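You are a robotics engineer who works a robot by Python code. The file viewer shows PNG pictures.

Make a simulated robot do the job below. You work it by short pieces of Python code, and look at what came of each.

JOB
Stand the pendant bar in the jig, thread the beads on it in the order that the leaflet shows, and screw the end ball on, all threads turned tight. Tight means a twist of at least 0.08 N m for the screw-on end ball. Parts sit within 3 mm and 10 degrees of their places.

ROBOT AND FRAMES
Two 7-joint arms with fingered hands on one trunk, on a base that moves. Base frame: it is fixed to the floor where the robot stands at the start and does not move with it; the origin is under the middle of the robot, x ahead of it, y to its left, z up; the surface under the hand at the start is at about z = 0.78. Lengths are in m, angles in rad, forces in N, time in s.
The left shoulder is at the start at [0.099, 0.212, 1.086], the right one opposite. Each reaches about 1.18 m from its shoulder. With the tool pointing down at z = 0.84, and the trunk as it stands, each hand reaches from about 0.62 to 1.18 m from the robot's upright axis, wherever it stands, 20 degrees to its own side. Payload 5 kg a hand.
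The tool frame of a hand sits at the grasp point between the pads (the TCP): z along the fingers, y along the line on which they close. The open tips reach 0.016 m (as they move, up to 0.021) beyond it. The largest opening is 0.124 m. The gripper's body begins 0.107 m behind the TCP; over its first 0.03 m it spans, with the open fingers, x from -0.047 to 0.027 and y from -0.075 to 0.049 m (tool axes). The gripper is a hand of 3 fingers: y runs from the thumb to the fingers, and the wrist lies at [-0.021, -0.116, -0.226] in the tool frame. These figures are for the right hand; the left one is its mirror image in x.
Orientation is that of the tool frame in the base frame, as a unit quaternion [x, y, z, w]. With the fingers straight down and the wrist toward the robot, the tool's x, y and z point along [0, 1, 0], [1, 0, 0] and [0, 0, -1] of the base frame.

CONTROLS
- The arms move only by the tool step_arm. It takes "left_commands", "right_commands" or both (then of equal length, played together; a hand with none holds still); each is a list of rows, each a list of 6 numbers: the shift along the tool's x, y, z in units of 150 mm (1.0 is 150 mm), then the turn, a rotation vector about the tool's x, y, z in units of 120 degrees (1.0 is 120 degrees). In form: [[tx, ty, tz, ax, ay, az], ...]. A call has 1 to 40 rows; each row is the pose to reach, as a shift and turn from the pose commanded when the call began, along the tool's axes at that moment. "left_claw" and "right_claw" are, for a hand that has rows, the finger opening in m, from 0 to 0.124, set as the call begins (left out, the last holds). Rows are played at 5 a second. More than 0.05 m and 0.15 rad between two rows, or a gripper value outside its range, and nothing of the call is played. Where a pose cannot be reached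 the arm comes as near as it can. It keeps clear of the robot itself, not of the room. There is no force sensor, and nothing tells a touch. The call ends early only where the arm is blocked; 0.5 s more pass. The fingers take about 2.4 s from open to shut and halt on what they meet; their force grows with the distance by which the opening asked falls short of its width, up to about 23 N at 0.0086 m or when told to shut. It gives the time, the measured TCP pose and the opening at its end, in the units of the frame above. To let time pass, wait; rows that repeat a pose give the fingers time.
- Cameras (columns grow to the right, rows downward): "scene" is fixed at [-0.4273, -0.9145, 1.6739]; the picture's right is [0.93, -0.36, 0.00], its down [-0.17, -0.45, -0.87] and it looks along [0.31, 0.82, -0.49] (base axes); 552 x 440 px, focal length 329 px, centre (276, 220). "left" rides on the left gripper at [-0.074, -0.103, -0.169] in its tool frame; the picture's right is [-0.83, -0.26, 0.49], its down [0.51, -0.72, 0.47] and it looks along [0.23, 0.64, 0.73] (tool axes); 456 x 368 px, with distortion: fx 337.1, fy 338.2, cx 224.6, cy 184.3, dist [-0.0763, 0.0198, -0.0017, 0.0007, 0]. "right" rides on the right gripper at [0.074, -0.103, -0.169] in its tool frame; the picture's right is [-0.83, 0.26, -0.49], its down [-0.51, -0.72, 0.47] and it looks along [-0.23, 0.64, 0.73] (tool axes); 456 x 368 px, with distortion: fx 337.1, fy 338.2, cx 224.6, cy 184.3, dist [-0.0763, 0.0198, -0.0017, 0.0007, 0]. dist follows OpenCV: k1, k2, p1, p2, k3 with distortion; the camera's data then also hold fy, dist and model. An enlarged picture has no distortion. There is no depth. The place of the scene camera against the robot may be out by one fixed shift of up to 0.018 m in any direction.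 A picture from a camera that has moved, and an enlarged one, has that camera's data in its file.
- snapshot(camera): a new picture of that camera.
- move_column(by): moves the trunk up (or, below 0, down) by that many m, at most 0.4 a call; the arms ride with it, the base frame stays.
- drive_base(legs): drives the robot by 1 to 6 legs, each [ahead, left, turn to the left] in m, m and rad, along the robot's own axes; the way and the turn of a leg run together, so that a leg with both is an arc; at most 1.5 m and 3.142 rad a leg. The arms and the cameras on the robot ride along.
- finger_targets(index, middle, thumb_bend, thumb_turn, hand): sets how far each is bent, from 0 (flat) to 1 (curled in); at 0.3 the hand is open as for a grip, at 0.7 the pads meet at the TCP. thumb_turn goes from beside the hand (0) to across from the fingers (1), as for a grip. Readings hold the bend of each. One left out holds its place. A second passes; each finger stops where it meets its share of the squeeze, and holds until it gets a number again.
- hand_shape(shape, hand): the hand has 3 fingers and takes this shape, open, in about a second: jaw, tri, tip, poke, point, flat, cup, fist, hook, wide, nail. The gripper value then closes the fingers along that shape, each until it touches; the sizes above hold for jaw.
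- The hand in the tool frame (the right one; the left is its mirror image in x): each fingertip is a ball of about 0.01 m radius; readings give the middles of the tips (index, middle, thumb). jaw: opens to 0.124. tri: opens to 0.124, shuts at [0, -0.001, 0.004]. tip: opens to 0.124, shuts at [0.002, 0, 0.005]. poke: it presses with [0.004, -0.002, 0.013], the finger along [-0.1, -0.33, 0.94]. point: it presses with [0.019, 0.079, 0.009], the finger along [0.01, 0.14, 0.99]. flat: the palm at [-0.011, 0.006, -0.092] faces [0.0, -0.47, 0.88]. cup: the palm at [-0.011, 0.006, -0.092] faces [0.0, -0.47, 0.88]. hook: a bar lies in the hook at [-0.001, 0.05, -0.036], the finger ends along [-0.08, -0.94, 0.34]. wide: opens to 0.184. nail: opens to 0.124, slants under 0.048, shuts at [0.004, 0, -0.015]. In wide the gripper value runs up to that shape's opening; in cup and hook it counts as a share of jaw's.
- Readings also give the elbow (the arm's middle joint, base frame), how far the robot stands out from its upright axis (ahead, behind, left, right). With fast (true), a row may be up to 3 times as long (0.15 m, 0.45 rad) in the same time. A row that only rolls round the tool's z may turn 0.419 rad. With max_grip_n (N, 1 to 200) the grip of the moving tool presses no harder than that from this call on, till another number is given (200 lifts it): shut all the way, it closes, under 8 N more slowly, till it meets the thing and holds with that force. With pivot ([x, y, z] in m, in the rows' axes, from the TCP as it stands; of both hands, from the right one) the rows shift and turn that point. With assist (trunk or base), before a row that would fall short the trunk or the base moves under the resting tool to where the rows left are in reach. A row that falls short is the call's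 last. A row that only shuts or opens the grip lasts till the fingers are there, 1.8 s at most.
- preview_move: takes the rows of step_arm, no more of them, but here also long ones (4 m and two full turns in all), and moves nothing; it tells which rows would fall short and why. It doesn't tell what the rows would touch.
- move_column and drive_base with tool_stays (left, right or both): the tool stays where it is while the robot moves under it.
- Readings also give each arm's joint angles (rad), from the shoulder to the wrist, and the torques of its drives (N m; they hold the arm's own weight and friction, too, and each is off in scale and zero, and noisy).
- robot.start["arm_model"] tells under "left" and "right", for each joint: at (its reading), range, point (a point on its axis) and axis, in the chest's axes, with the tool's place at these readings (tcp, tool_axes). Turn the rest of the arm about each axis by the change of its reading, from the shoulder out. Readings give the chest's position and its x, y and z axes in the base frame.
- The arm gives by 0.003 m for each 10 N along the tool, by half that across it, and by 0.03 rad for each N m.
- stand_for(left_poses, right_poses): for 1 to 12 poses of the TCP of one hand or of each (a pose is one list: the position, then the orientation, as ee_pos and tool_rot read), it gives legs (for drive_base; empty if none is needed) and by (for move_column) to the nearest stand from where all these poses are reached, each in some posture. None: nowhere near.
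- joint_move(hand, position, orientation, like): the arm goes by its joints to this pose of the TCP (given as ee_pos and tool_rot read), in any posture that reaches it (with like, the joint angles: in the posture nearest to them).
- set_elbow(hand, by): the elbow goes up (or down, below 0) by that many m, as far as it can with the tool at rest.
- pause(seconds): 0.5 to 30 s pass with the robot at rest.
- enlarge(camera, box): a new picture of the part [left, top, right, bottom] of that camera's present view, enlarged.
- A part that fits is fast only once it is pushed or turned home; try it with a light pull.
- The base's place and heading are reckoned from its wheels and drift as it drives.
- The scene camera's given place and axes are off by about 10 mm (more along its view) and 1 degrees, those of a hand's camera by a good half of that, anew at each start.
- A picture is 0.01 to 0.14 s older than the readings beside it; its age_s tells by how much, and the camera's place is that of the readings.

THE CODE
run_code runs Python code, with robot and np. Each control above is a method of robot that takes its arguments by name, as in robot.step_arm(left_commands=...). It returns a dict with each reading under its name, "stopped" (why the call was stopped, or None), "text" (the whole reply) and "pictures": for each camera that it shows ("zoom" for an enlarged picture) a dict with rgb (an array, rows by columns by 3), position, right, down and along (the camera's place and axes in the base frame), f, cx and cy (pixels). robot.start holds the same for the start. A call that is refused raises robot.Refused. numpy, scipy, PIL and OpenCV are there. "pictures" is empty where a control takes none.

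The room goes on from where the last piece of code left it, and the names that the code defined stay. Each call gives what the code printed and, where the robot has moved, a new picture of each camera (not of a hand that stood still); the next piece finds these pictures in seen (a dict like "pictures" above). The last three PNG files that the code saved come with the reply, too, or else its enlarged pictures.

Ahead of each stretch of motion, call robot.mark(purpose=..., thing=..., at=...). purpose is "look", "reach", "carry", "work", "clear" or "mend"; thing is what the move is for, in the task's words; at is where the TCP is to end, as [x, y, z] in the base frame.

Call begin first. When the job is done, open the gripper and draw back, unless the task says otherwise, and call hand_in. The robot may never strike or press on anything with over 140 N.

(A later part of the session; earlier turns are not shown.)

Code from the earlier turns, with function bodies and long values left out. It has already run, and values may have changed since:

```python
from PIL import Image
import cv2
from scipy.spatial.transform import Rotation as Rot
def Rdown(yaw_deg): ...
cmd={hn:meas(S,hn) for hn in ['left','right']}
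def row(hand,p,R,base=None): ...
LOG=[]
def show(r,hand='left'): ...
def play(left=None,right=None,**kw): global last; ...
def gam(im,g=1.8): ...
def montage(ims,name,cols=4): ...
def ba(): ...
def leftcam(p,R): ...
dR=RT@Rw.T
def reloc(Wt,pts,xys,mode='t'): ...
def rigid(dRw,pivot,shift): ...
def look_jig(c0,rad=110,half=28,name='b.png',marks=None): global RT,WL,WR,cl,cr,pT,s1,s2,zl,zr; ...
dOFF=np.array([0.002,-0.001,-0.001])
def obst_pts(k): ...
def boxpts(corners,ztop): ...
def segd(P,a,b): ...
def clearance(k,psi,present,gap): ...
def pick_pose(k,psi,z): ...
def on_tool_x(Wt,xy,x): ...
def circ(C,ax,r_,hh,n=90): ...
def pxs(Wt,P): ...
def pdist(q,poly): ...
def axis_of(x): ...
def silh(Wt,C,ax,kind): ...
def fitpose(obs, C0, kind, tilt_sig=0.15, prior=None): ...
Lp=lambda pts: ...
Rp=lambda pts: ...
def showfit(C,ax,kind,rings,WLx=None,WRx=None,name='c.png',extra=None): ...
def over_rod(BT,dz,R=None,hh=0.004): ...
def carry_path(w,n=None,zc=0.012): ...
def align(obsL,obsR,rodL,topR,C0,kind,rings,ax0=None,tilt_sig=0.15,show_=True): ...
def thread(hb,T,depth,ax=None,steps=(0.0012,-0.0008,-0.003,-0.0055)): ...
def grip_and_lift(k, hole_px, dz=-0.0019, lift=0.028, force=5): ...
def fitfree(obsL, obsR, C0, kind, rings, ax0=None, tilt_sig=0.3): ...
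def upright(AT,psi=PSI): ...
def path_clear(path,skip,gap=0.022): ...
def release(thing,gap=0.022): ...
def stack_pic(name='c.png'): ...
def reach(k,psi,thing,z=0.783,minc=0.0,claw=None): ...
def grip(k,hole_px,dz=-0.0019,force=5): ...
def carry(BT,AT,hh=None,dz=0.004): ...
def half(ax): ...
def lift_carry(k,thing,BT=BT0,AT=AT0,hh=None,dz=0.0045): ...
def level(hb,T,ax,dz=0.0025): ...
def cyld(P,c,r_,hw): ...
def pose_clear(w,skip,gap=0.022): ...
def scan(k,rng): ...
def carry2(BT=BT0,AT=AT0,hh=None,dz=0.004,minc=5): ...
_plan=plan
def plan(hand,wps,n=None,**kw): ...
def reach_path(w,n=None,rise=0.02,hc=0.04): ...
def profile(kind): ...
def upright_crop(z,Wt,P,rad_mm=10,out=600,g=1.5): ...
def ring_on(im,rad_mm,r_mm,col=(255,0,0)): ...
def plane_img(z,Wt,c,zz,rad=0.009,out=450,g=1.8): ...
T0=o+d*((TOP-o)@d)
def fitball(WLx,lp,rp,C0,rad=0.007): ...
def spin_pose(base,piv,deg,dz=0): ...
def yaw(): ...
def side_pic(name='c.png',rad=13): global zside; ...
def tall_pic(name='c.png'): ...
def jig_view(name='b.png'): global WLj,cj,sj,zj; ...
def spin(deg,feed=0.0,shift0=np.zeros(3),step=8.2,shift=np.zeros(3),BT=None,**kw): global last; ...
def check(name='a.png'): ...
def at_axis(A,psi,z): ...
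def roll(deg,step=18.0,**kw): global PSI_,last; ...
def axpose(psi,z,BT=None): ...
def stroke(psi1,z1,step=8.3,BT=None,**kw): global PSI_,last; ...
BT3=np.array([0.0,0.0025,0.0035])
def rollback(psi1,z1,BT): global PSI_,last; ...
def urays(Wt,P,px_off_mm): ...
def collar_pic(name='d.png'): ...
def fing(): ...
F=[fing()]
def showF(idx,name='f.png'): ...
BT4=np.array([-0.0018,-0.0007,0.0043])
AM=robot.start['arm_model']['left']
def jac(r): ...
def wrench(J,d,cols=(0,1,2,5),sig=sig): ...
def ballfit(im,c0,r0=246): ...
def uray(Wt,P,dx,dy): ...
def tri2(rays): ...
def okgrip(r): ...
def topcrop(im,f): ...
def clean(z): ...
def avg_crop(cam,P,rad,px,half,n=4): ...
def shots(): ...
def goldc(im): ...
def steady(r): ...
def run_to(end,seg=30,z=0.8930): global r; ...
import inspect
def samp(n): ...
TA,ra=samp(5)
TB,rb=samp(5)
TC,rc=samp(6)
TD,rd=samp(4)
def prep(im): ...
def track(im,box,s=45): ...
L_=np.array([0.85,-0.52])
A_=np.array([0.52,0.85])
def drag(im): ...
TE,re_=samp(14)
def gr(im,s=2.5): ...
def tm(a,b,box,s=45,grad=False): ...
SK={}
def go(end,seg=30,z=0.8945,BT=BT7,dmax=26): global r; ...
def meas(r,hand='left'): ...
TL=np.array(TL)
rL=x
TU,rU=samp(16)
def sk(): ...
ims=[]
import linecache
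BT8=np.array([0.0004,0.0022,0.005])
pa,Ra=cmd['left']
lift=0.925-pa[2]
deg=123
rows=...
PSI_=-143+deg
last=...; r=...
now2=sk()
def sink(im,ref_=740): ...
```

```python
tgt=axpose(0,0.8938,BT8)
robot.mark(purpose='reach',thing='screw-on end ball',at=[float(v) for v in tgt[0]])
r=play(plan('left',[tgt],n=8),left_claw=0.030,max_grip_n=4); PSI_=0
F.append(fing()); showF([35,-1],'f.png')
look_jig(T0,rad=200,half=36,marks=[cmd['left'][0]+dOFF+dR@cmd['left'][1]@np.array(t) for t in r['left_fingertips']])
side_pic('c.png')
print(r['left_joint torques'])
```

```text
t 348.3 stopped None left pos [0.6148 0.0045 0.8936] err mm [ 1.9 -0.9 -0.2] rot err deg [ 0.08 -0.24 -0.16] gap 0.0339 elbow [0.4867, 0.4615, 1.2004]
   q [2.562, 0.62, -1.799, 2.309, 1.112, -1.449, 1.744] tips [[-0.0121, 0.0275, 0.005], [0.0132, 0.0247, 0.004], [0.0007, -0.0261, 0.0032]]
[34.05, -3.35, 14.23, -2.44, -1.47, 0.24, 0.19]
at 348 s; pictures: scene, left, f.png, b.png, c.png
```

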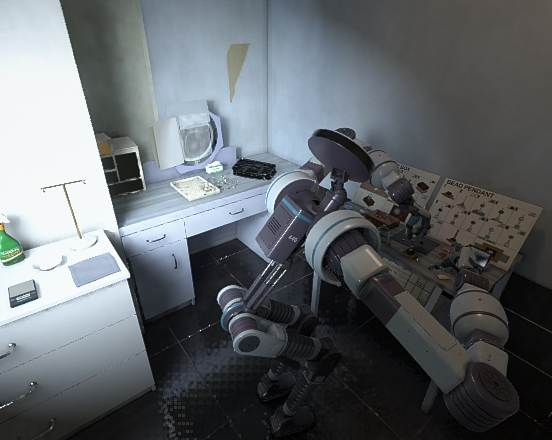

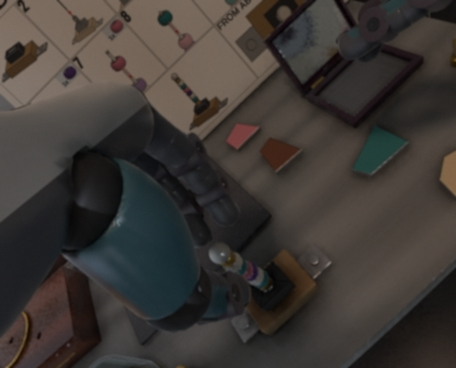

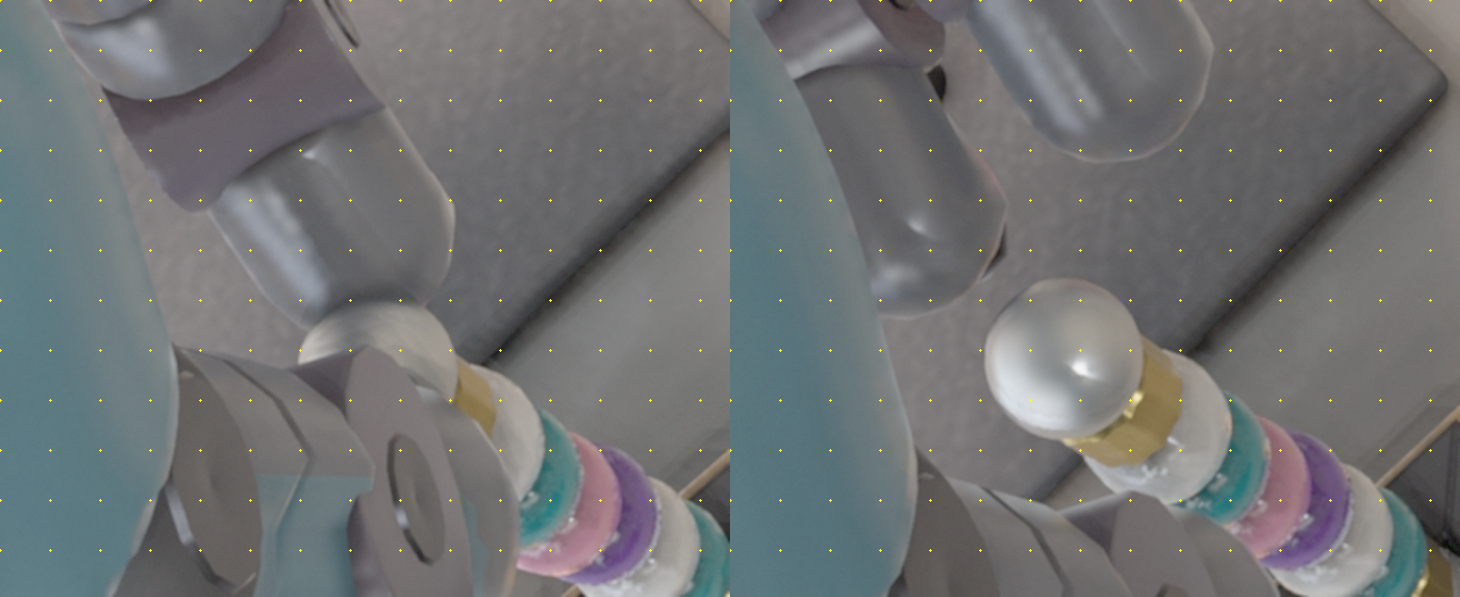

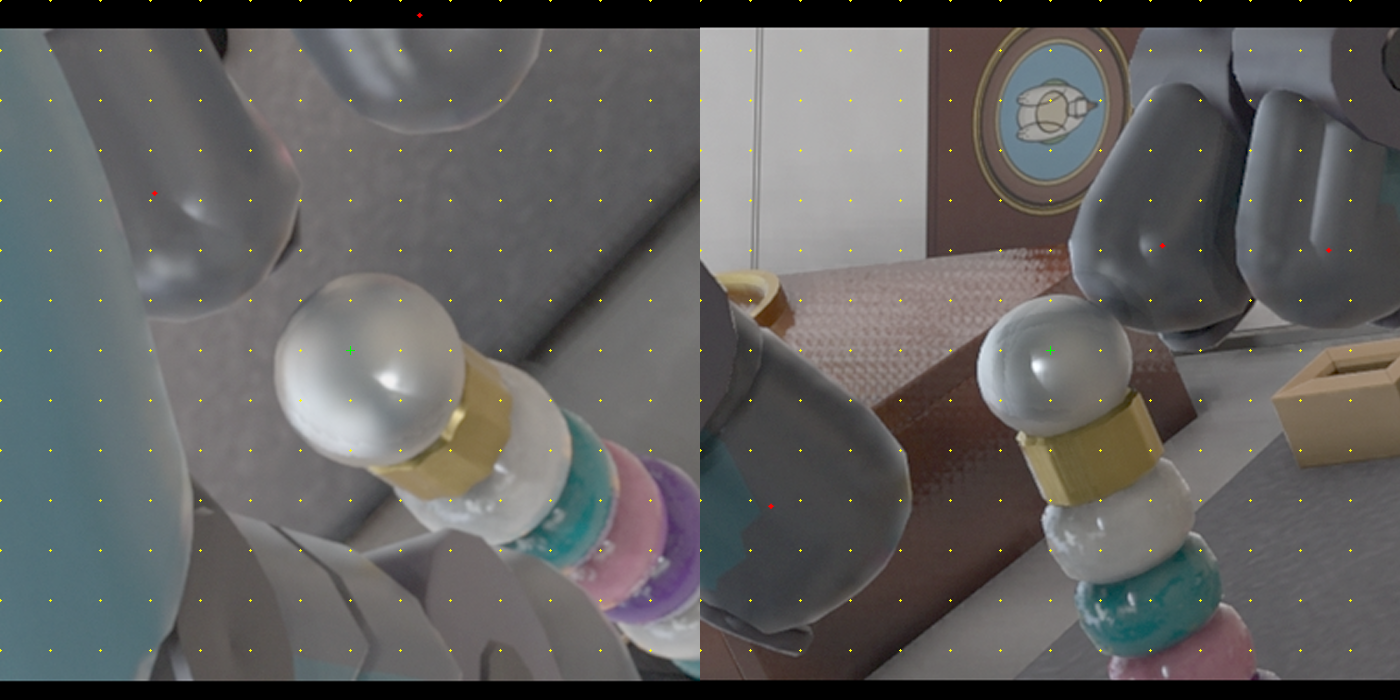

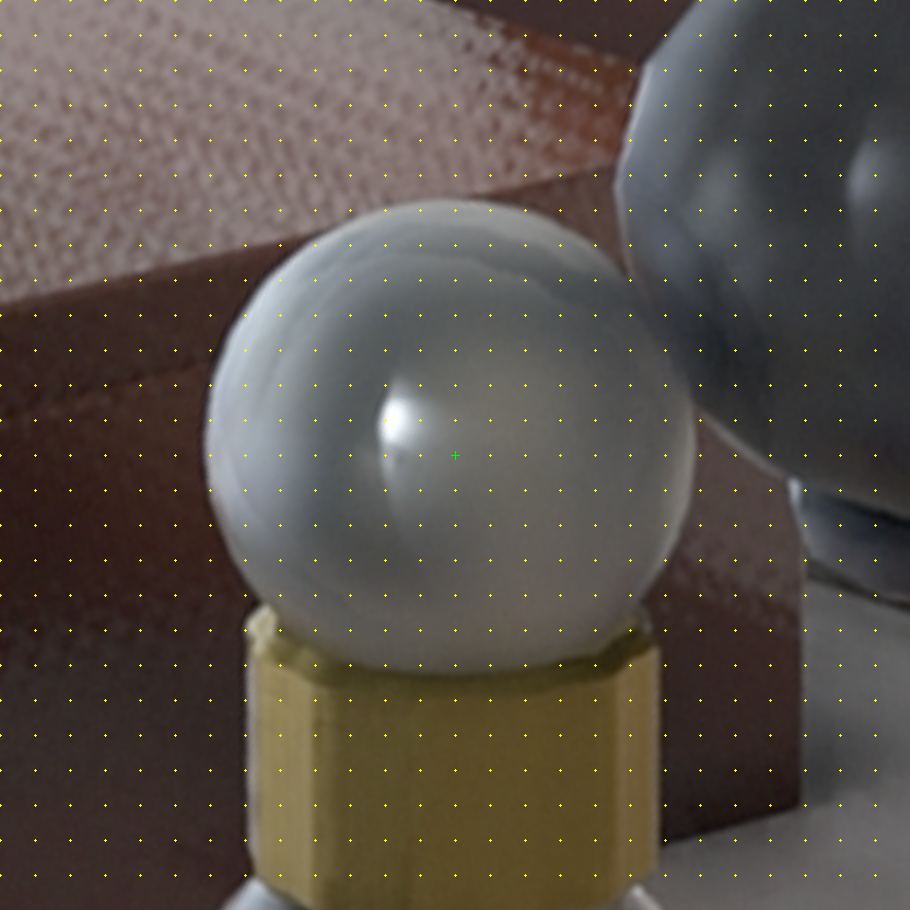

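```python
r=play([cmd['left']],left_claw=0.0,max_grip_n=4)
print(r['left_bend'],r['left_joint torques'])
def circ(r):
    t_=np.array(r['left_fingertips'])*1000; A=np.c_[2*t_[:,:2],np.ones(3)]; s_=np.linalg.solve(A,(t_[:,:2]**2).sum(1)); c=s_[:2]
    print('   tips mm',t_.tolist(),'centre',np.round(c,1),'R',round(np.sqrt(s_[2]+c@c),1),'finger angles',np.round(np.degrees(np.arctan2(np.abs(t_[:2,0]-c[0]),t_[:2,1]-c[1])),0)); return c
circ(r)
F.append(fing()); showF([-2,-1],'f.png'); side_pic('c.png')
```

```text
t 350.0 stopped None left pos [0.6151 0.0045 0.8934] err mm [ 2.2 -0.9 -0.4] rot err deg [ 0.08 -0.24 -0.16] gap 0.006 elbow [0.4867, 0.4615, 1.2004]
   q [2.562, 0.62, -1.799, 2.307, 1.112, -1.449, 1.742] tips [[-0.0119, 0.0087, 0.0049], [0.0135, 0.0095, 0.0044], [-0.0001, -0.0181, 0.0021]]
[0.7, 0.7, 0.65, 1.0] [34.94, -3.69, 14.85, -2.2, -1.21, 0.01, 0.22]
   tips mm [[-11.9, 8.7, 4.8999999999999995], [13.5, 9.5, 4.4], [-0.1, -18.1, 2.1]] centre [ 1.1 -1.6] R 16.6 finger angles [52. 48.]
at 350 s; pictures: scene, left, f.png, c.png
```

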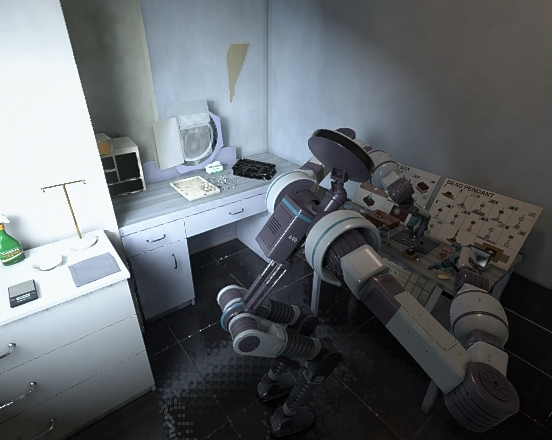

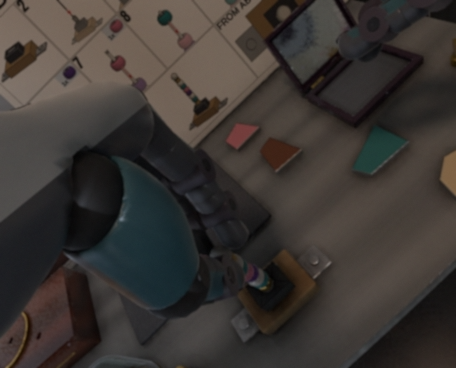

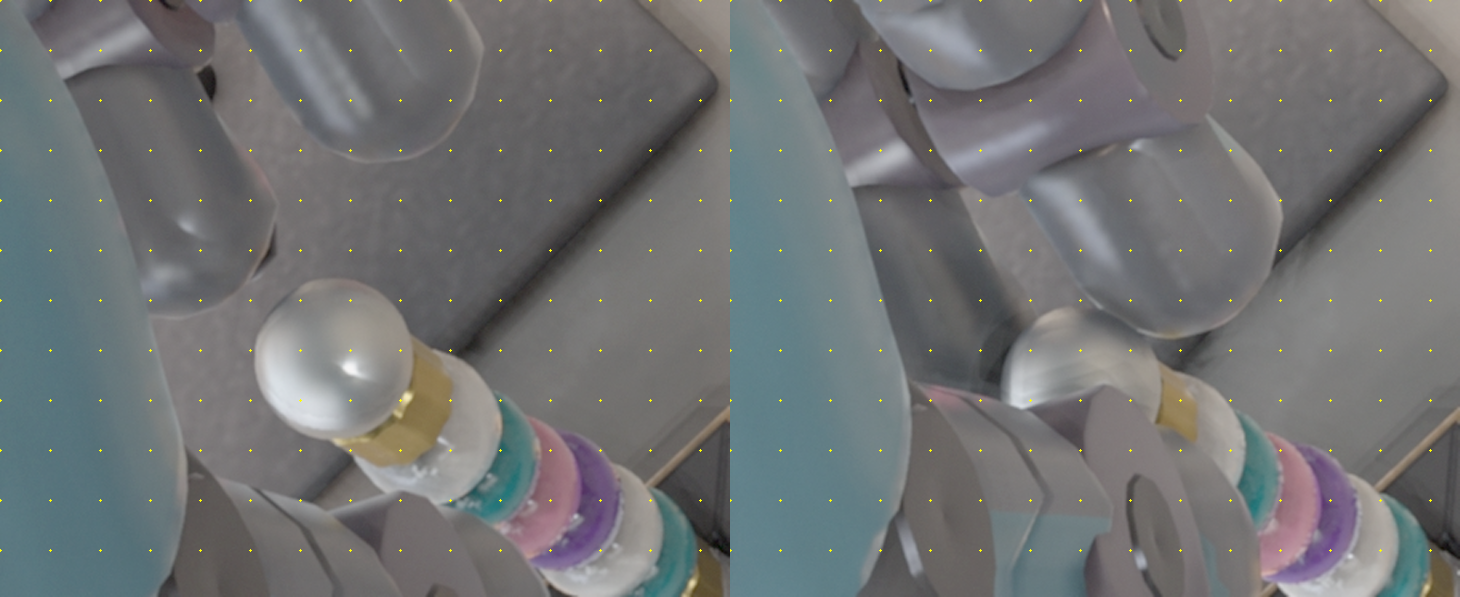

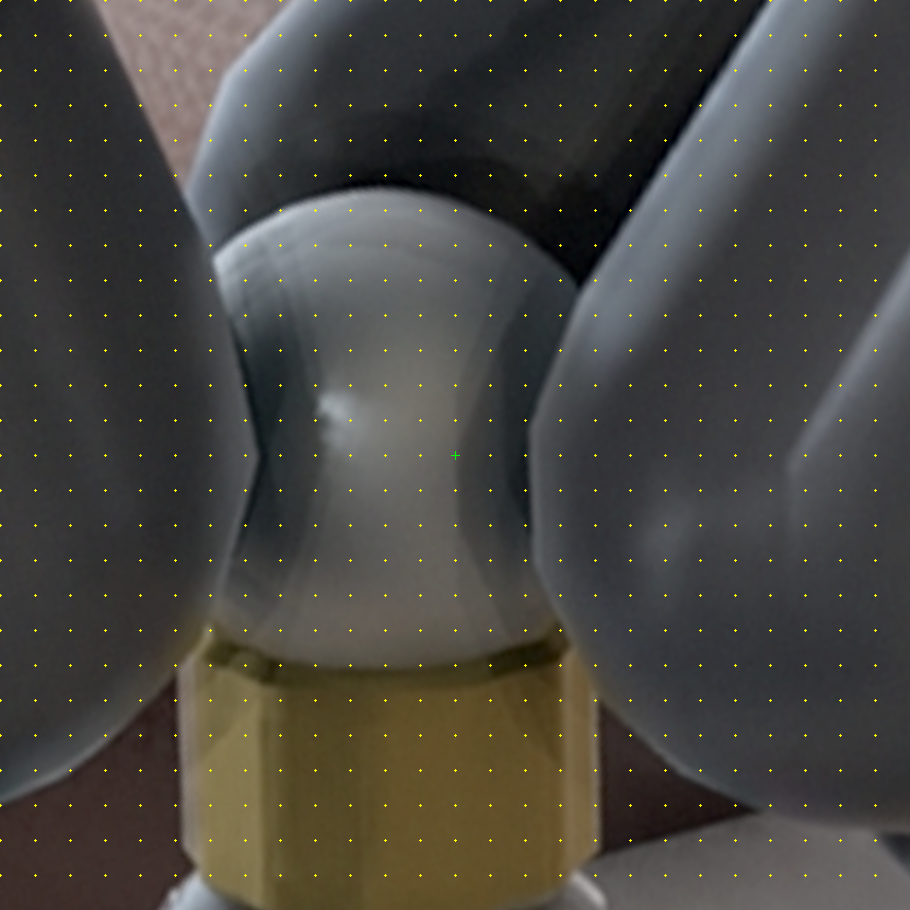

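```python
pa,Ra=cmd['left']; pb=pa+np.array([0.0020,0.0003,0])
robot.mark(purpose='work',thing='screw-on end ball',at=[float(v) for v in pb])
r=play([((pa+pb)/2,Ra),(pb,Ra),(pb,Ra)],max_grip_n=9)
print(r['left_bend'],r['left_joint torques']); circ(r)
F.append(fing()); showF([-2,-1],'f.png'); side_pic('c.png')
```

```text
t 351.3 stopped None left pos [0.6148 0.0047 0.8924] err mm [-0.1 -1.  -1.4] rot err deg [ 0.08 -0.24 -0.16] gap 0.0041 elbow [0.491, 0.4607, 1.2006]
   q [2.56, 0.621, -1.799, 2.306, 1.112, -1.447, 1.738] tips [[-0.0117, 0.0079, 0.0042], [0.0126, 0.0084, 0.0038], [-0.0003, -0.0148, 0.0031]]
[0.7, 0.7, 0.67, 1.0] [34.89, -2.72, 15.53, -2.03, -1.14, 0.02, 0.22]
   tips mm [[-11.700000000000001, 7.9, 4.2], [12.6, 8.4, 3.8], [-0.3, -14.8, 3.1]] centre [ 0.6 -0.1] R 14.7 finger angles [57. 55.]
at 351 s; pictures: scene, f.png, c.png
```

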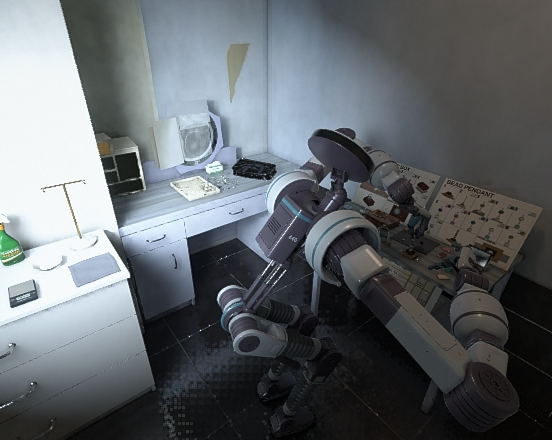

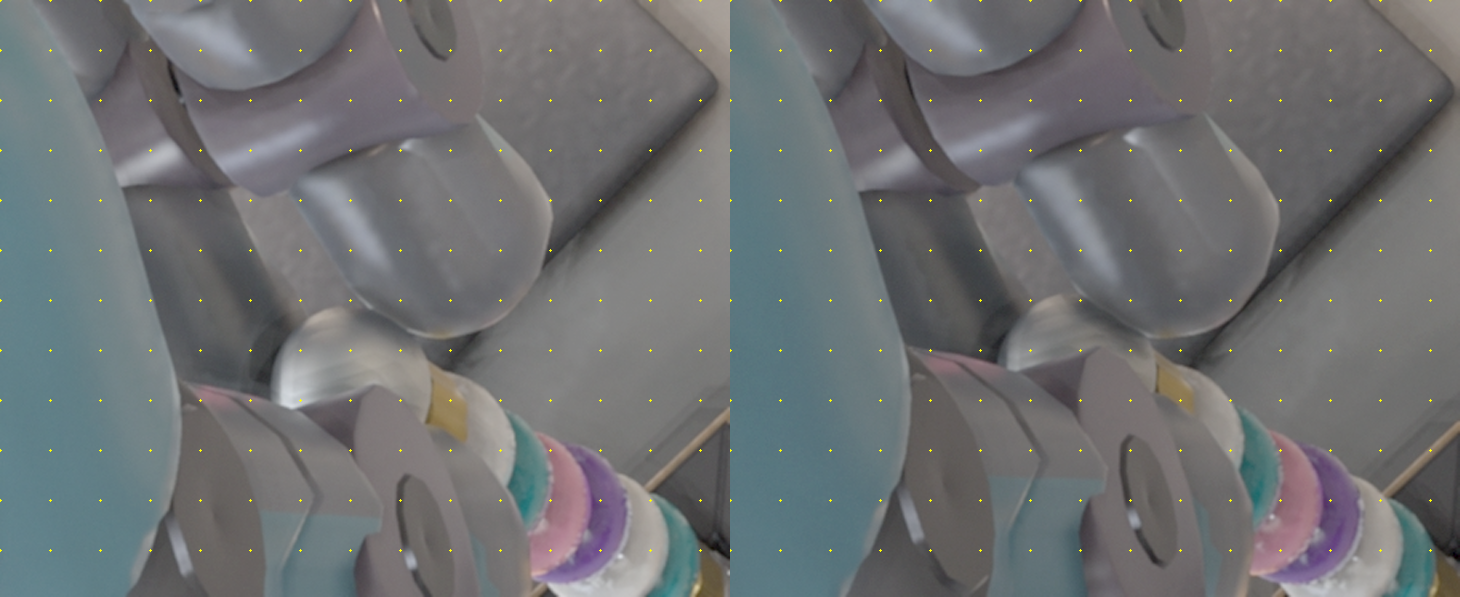

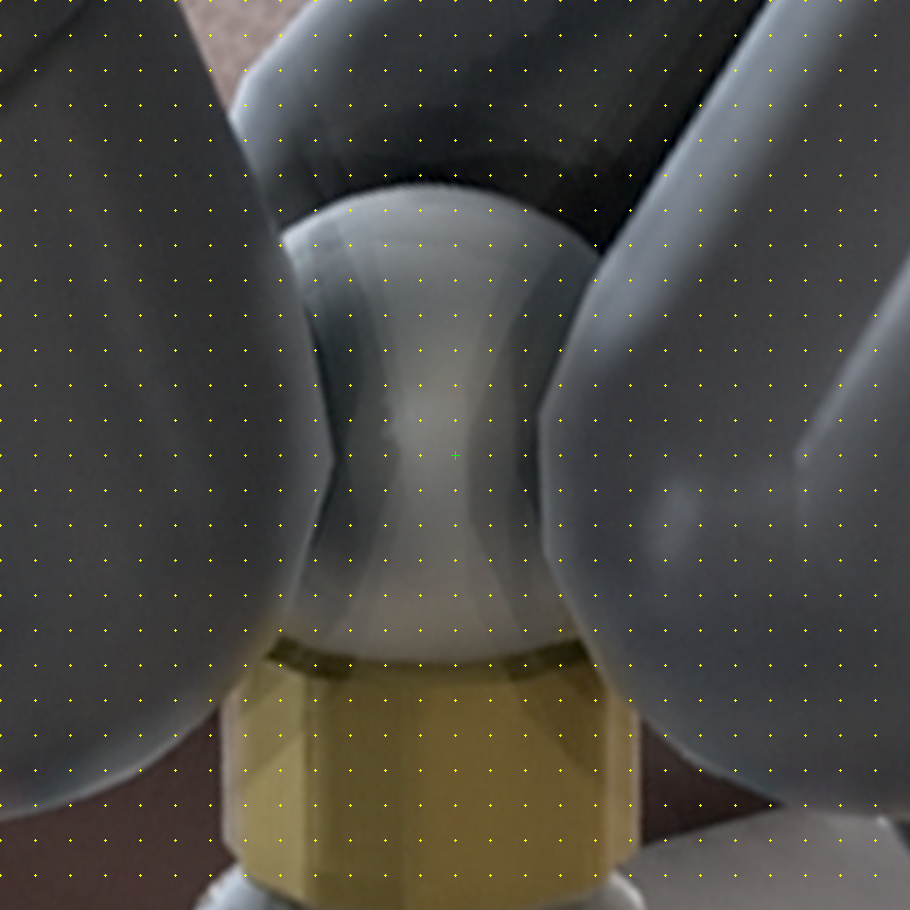

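```python
def frames(r):
    q_=np.array(r['left_joint angles']); P=np.array(AM['point'],float); Ax=np.array(AM['axis'],float); Ax/=np.linalg.norm(Ax,axis=1)[:,None]
    Rk=[np.eye(3) for _ in range(7)]
    for i in range(7):
        D=Rot.from_rotvec(Ax[i]*(q_[i]-AM['at'][i])).as_matrix()
        for j in range(i+1,7): P[j]=P[i]+D@(P[j]-P[i]); Ax[j]=D@Ax[j]
        for j in range(i,7): Rk[j]=D@Rk[j]
    C=np.array(r['chest axes']).T
    return P@C.T,Ax@C.T,[C@M_ for M_ in Rk]
def feats(r):
    P,Ax,Rk=frames(r); ez=np.array([0,0,1.]); out_=[]
    for i in range(7):
        f_=[1.0]
        for k in range(i,7):
            f_+=[Ax[i]@np.cross(Rk[k][:,j],ez) for j in range(3)]
            if k>i: f_.append(5*Ax[i]@np.cross(P[k]-P[i],ez))
        out_.append(np.array(f_))
    return out_
free=[]
for x_ in LOG:
    if 'left_joint torques' not in x_: continue
    pe=np.array(x_['left_ee_pos']); dj=np.hypot(pe[0]-0.618,pe[1]-0.006)
    if pe[2]>0.80 and (dj>0.04 or x_['left_finger_gap']>0.02) and x_['stopped'] is None: free.append((x_,np.array(x_['left_joint torques']),1))
free.append((rU,TU.mean(0),16))
print(len(free))
SD=np.array([0.42,0.32,0.39,0.31,0.06,0.056,0.058]); GM=[]
FE=[feats(f_[0]) for f_ in free]
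for i in range(7):
    A_m=np.array([f_[i] for f_ in FE]); y_=np.array([f_[1][i] for f_ in free]); w_=np.sqrt([f_[2] for f_ in free])/SD[i]; keep=np.ones(len(y_),bool)
    lam=1/(10 if i<4 else 2)
    for it in range(4):
        Aw=A_m[keep]*w_[keep,None]; C_=np.linalg.inv(Aw.T@Aw+lam**2*np.eye(A_m.shape[1])); c_=C_@Aw.T@(y_[keep]*w_[keep]); e_=(y_-A_m@c_)*w_; keep=np.abs(e_)<3*max(1,1.48*np.median(np.abs(e_)))
    GM.append((c_,C_)); fi=feats(last)[i]
    print(i,'rms/σ',round(np.sqrt(np.mean(e_[keep]**2)),2),keep.sum(),'pred',round(fi@c_,3),'±',round(np.sqrt(fi@C_@fi),3),'now',last['left_joint torques'][i])
def twist(r,T):
    T=np.atleast_2d(T); fe=feats(r); g_=np.array([fe[i]@GM[i][0] for i in range(7)]); sg_=np.sqrt(SD**2/len(T)+np.array([fe[i]@GM[i][1]@fe[i] for i in range(7)]))
    J_,_=jac(r); x_,s_,res=wrench(J_,T.mean(0)-g_,sig=sg_)
    print('   F',np.round(x_[:3],2),'twist %.3f ± %.3f'%(-x_[3],s_[3]),'res',np.round(res,1)); return -x_[3]
for nm,r_,T_ in (('A',ra,TA),('B',rb,TB),('C',rc,TC),('D',rd,TD),('E',re_,TE),('L',rL,TL[:5]),('U',rU,TU)): print(nm,end=''); twist(r_,T_)
```

```text
48
0 rms/σ 1.0 48 pred 35.041 ± 0.165 now 34.89
1 rms/σ 1.1 48 pred -3.3 ± 0.128 now -2.72
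2 rms/σ 0.91 48 pred 15.15 ± 0.14 now 15.53
3 rms/σ 1.09 47 pred -2.236 ± 0.102 now -2.03
4 rms/σ 1.24 48 pred -1.311 ± 0.017 now -1.14
5 rms/σ 1.36 48 pred 0.055 ± 0.012 now 0.02
6 rms/σ 1.06 47 pred 0.244 ± 0.008 now 0.22
A   F [-0.71 -0.49 -2.58] twist 0.019 ± 0.030 res [-0.7  4.2 -0.1  1.2 -0.3  0.7  0.2]
B   F [-0.6  -0.47 -3.08] twist -0.002 ± 0.029 res [-0.2  3.1 -0.4  0.1  0.1  0.6  0. ]
C   F [ 0.28 -0.2  -1.28] twist 0.024 ± 0.027 res [-0.2  1.4 -0.3  0.5 -0.2  0.2  0.1]
D   F [ 0.16  0.36 -2.83] twist 0.073 ± 0.033 res [ 0.1  3.4 -1.3  0.1  0.1  0.8  0.1]
E   F [ 0.27  0.28 -2.66] twist 0.066 ± 0.019 res [-1.8  2.6  0.7  0.6 -0.3  0.2  0.1]
L   F [-0.33 -0.02 -5.7 ] twist 0.076 ± 0.029 res [-0.1  0.9 -0.1  0.4  0.1  0.2 -0.3]
U   F [-0.05 -0.07 -0.15] twist -0.008 ± 0.018 res [ 0.1  0.4 -0.1  0.4 -0.   0.1 -0.1]
at 351 s; pictures: none, as the robot has not moved
```

```python
pa,Ra=cmd['left']; pb=pa+np.array([0.0003,0,-0.0004])
robot.mark(purpose='work',thing='screw-on end ball',at=[float(v) for v in pb])
r=play([(pb,Ra)],max_grip_n=13); c_=circ(r); F.append(fing()); iT=len(F)-1
def oktri(r):
    t_=np.array(r['left_fingertips'])*1000; c=circ(r); ang=np.degrees(np.arctan2(np.abs(t_[:2,0]-c[0]),t_[:2,1]-c[1]))
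    return ang.max()<70 and ang.mean()<65 and t_[:2,1].mean()-t_[2,1]>18.5 and r['stopped'] is None
if oktri(r):
    r=spin(-15,BT=np.array([0.0005,0.0,0.005]),step=6); PSI_-=15; print(oktri(r)); twist(r,r['left_joint torques']); F.append(fing())
showF([iT-1,iT,-1,-1],'f.png'); side_pic('c.png')
```

```text
t 351.9 stopped None left pos [0.6166 0.0043 0.8929] err mm [ 1.4 -1.4 -0.5] rot err deg [ 0.08 -0.24 -0.16] gap 0.004 elbow [0.4908, 0.4641, 1.2005]
   q [2.56, 0.621, -1.799, 2.304, 1.11, -1.447, 1.737] tips [[-0.0118, 0.0094, 0.0047], [0.0124, 0.0086, 0.0038], [0.0, -0.0133, 0.0022]]
   tips mm [[-11.799999999999999, 9.4, 4.7], [12.4, 8.6, 3.8], [0.0, -13.299999999999999, 2.2]] centre [0.  1.1] R 14.4 finger angles [55. 59.]
   tips mm [[-11.799999999999999, 9.4, 4.7], [12.4, 8.6, 3.8], [0.0, -13.299999999999999, 2.2]] centre [0.  1.1] R 14.4 finger angles [55. 59.]
t 353.4 stopped None left pos [0.6161 0.0047 0.893 ] err mm [ 1.  -1.  -0.4] rot err deg [ 0.23 -0.11  0.05] gap 0.0032 elbow [0.4722, 0.49, 1.1905]
   q [2.543, 0.695, -1.799, 2.311, 1.093, -1.274, 1.468] tips [[-0.0118, 0.0094, 0.0047], [0.013, 0.0066, 0.0046], [-0.001, -0.0118, 0.0033]]
   torques [34.38, -3.19, 14.85, -1.68, -1.21, 0.5, 0.28] yaw -15.0
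   tips mm [[-11.799999999999999, 9.4, 4.7], [13.0, 6.6, 4.6], [-1.0, -11.799999999999999, 3.3]] centre [-0.1  2. ] R 13.9 finger angles [58. 71.]
False
   F [ 0.13 -0.35 -0.36] twist -0.008 ± 0.063 res [ 0.3  2.8 -1.2  0.8 -0.2  0.9  0.3]
at 353 s; pictures: scene, left, f.png, c.png
```

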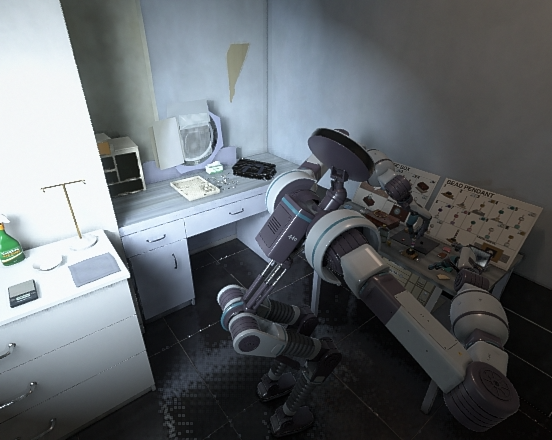

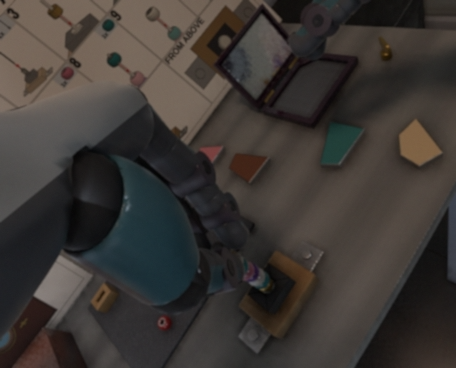

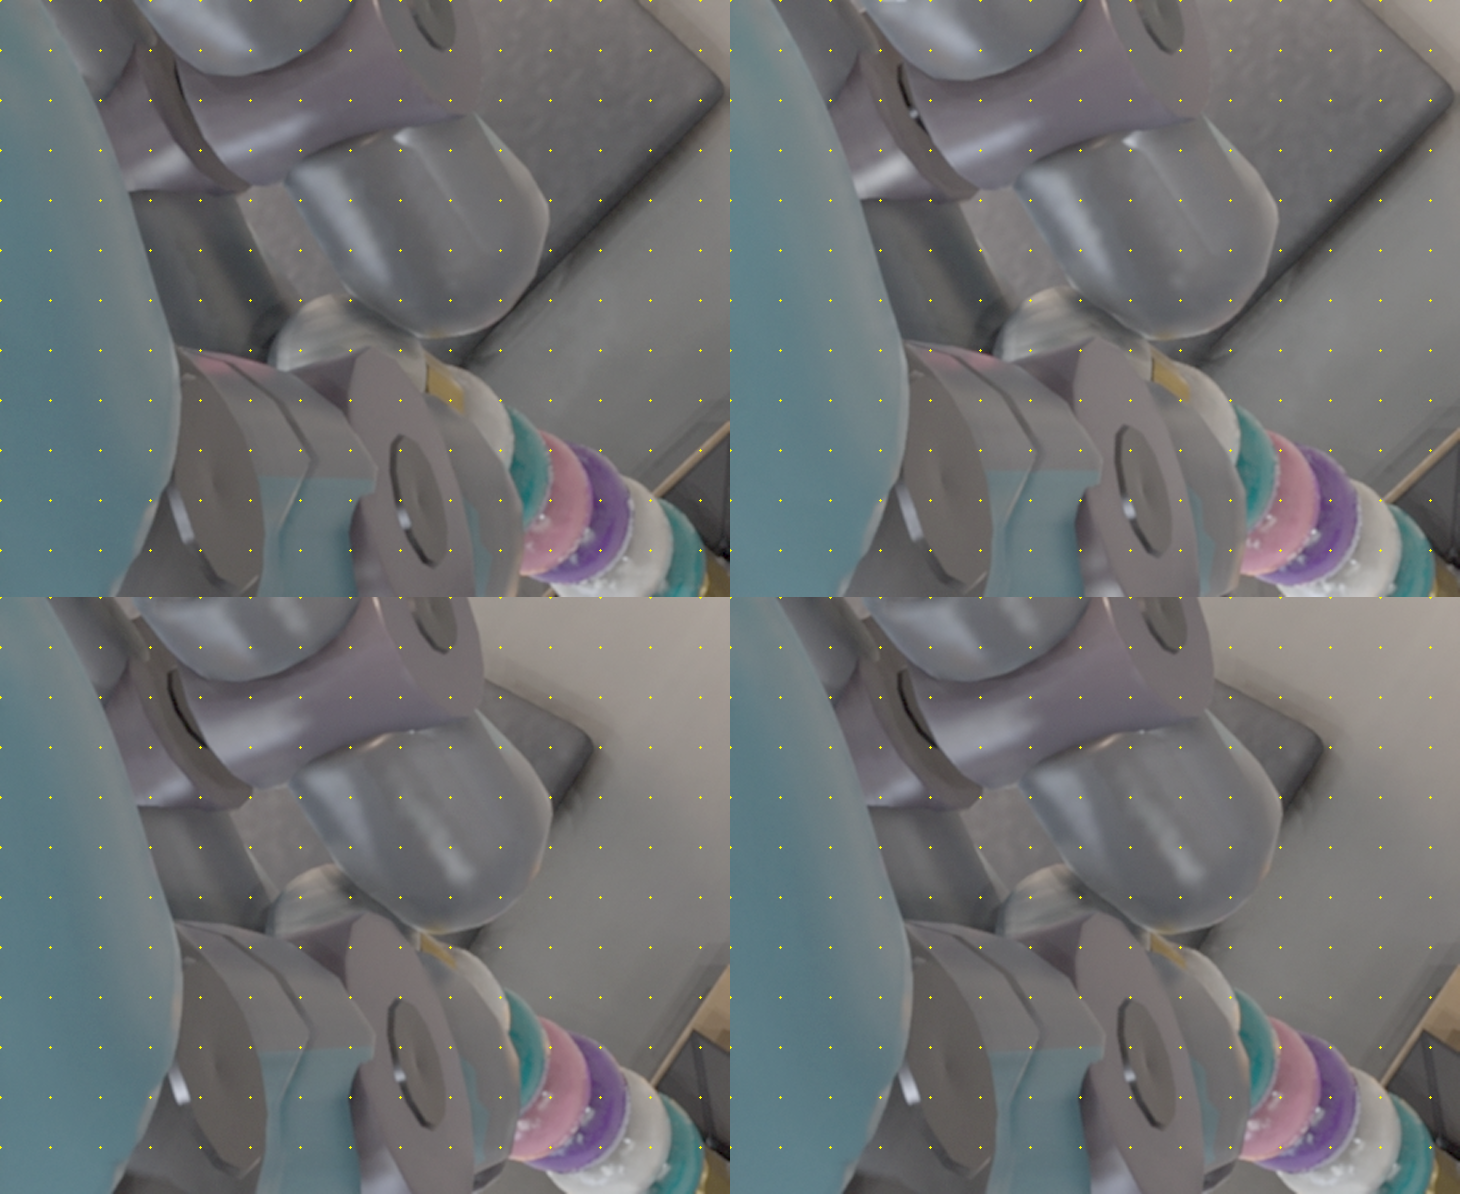

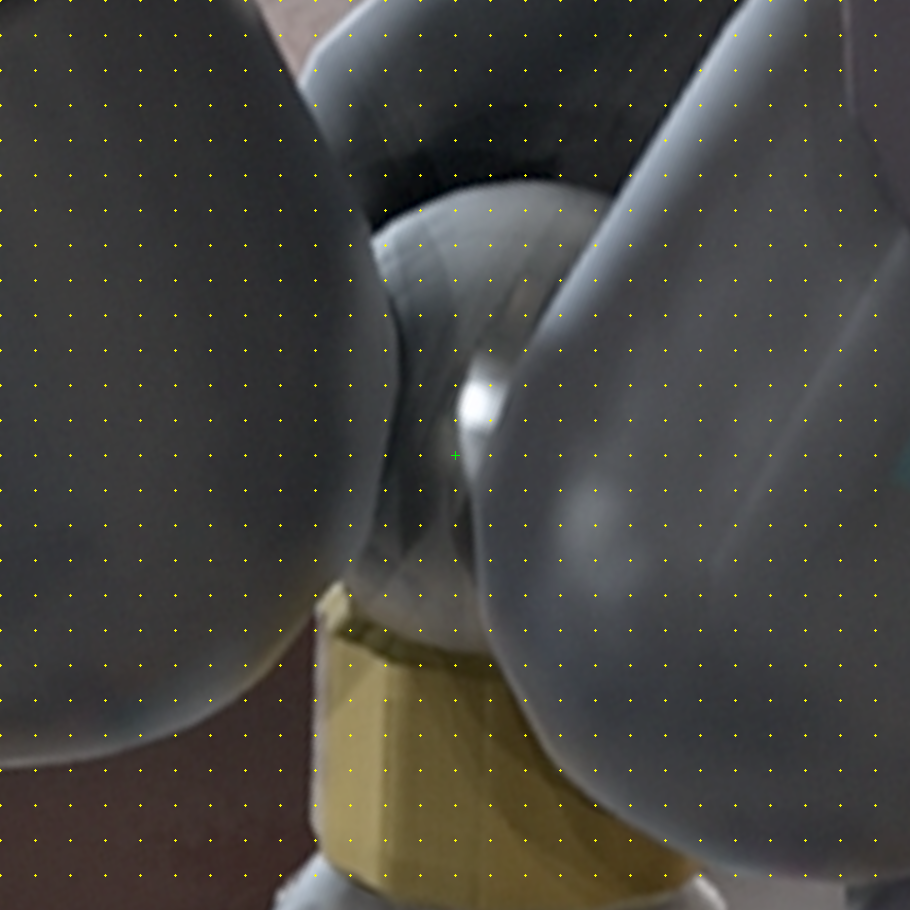

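```python
TT=[last['left_joint torques']]
t_0=track(F[-1],(270,400,470,560),60)[0]
for i in range(8):
    x_=robot.pause(seconds=0.5); TT.append(x_['left_joint torques']); F.append(fing())
    t_1=track(F[-1],(270,400,470,560),60)[0]; print(x_['left_joint torques'],t_1-t_0,x_['left_fingertips'])
    if (t_1-t_0)@A_<-9:
        break
rT=x_; twist(rT,TT); showF([-len(TT),-1],'f.png'); side_pic('c.png')
```

```text
[34.16, -3.42, 16.09, -1.93, -1.29, 0.38, 0.28] [0 0] [[-0.0127, 0.0086, 0.0051], [0.013, 0.0066, 0.0046], [-0.001, -0.0118, 0.0033]]
[35.0, -3.75, 15.49, -1.26, -1.16, 0.41, 0.19] [0 0] [[-0.0127, 0.0086, 0.0051], [0.013, 0.0066, 0.0046], [-0.001, -0.0118, 0.0033]]
[34.83, -4.7, 15.65, -2.42, -1.13, 0.4, 0.24] [0 0] [[-0.0127, 0.0086, 0.0051], [0.013, 0.0066, 0.0046], [-0.001, -0.0118, 0.0033]]
[35.12, -3.64, 15.9, -2.66, -1.24, 0.36, 0.26] [0 0] [[-0.0127, 0.0086, 0.0051], [0.013, 0.0066, 0.0046], [-0.001, -0.0118, 0.0033]]
[34.19, -3.6, 15.05, -1.67, -1.23, 0.53, 0.24] [0 0] [[-0.0127, 0.0086, 0.0051], [0.013, 0.0066, 0.0046], [-0.001, -0.0118, 0.0033]]
[34.46, -3.27, 15.33, -1.57, -1.23, 0.44, 0.26] [0 0] [[-0.0127, 0.0086, 0.0051], [0.013, 0.0066, 0.0046], [-0.001, -0.0118, 0.0033]]
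[34.53, -4.23, 15.85, -2.64, -1.15, 0.42, 0.29] [0 0] [[-0.0127, 0.0086, 0.0051], [0.013, 0.0066, 0.0046], [-0.001, -0.0118, 0.0033]]
[33.93, -3.63, 15.5, -2.22, -1.21, 0.47, 0.23] [0 0] [[-0.0127, 0.0086, 0.0051], [0.013, 0.0066, 0.0046], [-0.001, -0.0118, 0.0033]]
   F [-0.07 -0.1   0.23] twist -0.002 ± 0.023 res [-0.1  2.1 -0.1 -0.5  0.4  0.6 -0.1]
at 357 s; pictures: scene, f.png, c.png
```

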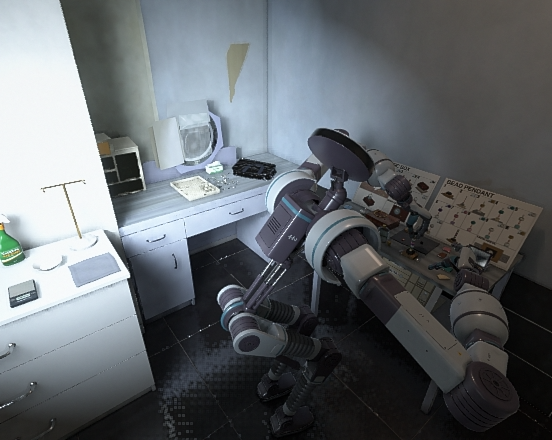

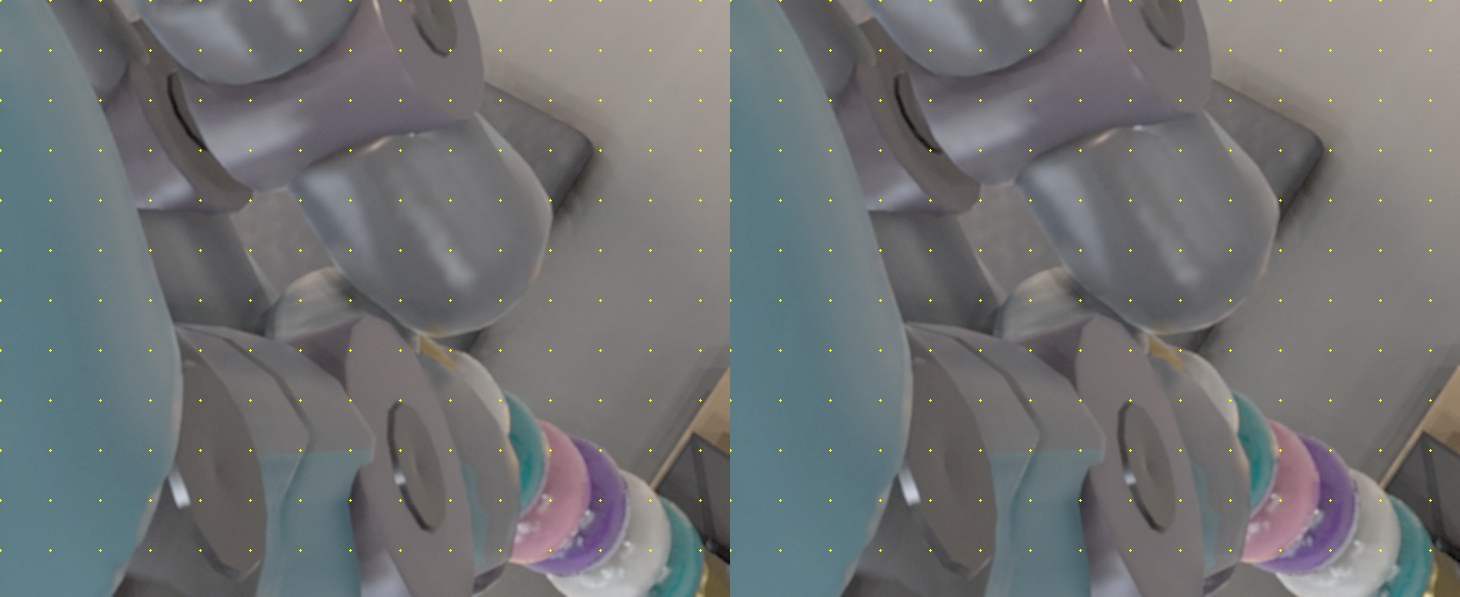

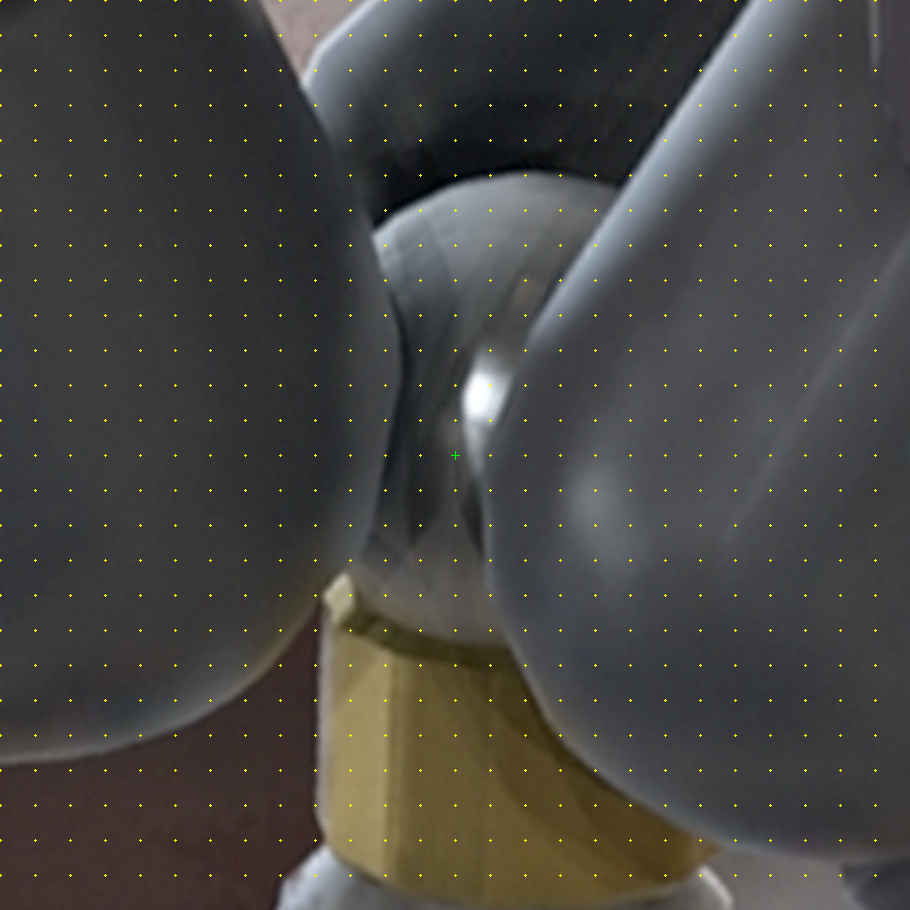

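```python
BT9=np.array([-0.0008,0.0024,0.005])
robot.mark(purpose='work',thing='screw-on end ball',at=[float(v) for v in cmd['left'][0]+[-0.0018,0.0008,-0.0013]])
r=spin(-9,BT=BT9,shift0=np.array([-0.0018,0.0008,-0.0013]),step=6); PSI_-=9; circ(r); F.append(fing())
t_1=track(F[-1],(270,400,470,560),70)[0]; print('thumb',t_1-t_0,(t_1-t_0)@A_,(t_1-t_0)@L_); twist(r,r['left_joint torques'])
showF([-2,-1],'f.png'); side_pic('c.png')
```

```text
t 358.7 stopped None left pos [0.6137 0.0067 0.8934] err mm [ 0.2 -0.1  1.3] rot err deg [ 0.19  0.12 -0.08] gap 0.0024 elbow [0.4592, 0.5074, 1.1828]
   q [2.529, 0.738, -1.792, 2.306, 1.117, -1.171, 1.286] tips [[-0.0131, 0.0089, 0.0048], [0.0126, 0.0063, 0.0032], [-0.0027, -0.0119, 0.0037]]
   torques [33.09, -3.67, 14.16, -0.86, -0.81, 0.5, 0.32] yaw -24.0
   tips mm [[-13.100000000000001, 8.9, 4.8], [12.6, 6.3, 3.2], [-2.7, -11.9, 3.7]] centre [-0.8  2. ] R 14.1 finger angles [61. 72.]
thumb [  5 -11] -6.75 9.97
   F [-0.6   0.12 -1.68] twist -0.098 ± 0.063 res [ 0.   2.1 -1.2  1.6 -0.6  0.6  0.4]
at 359 s; pictures: scene, left, f.png, c.png
```

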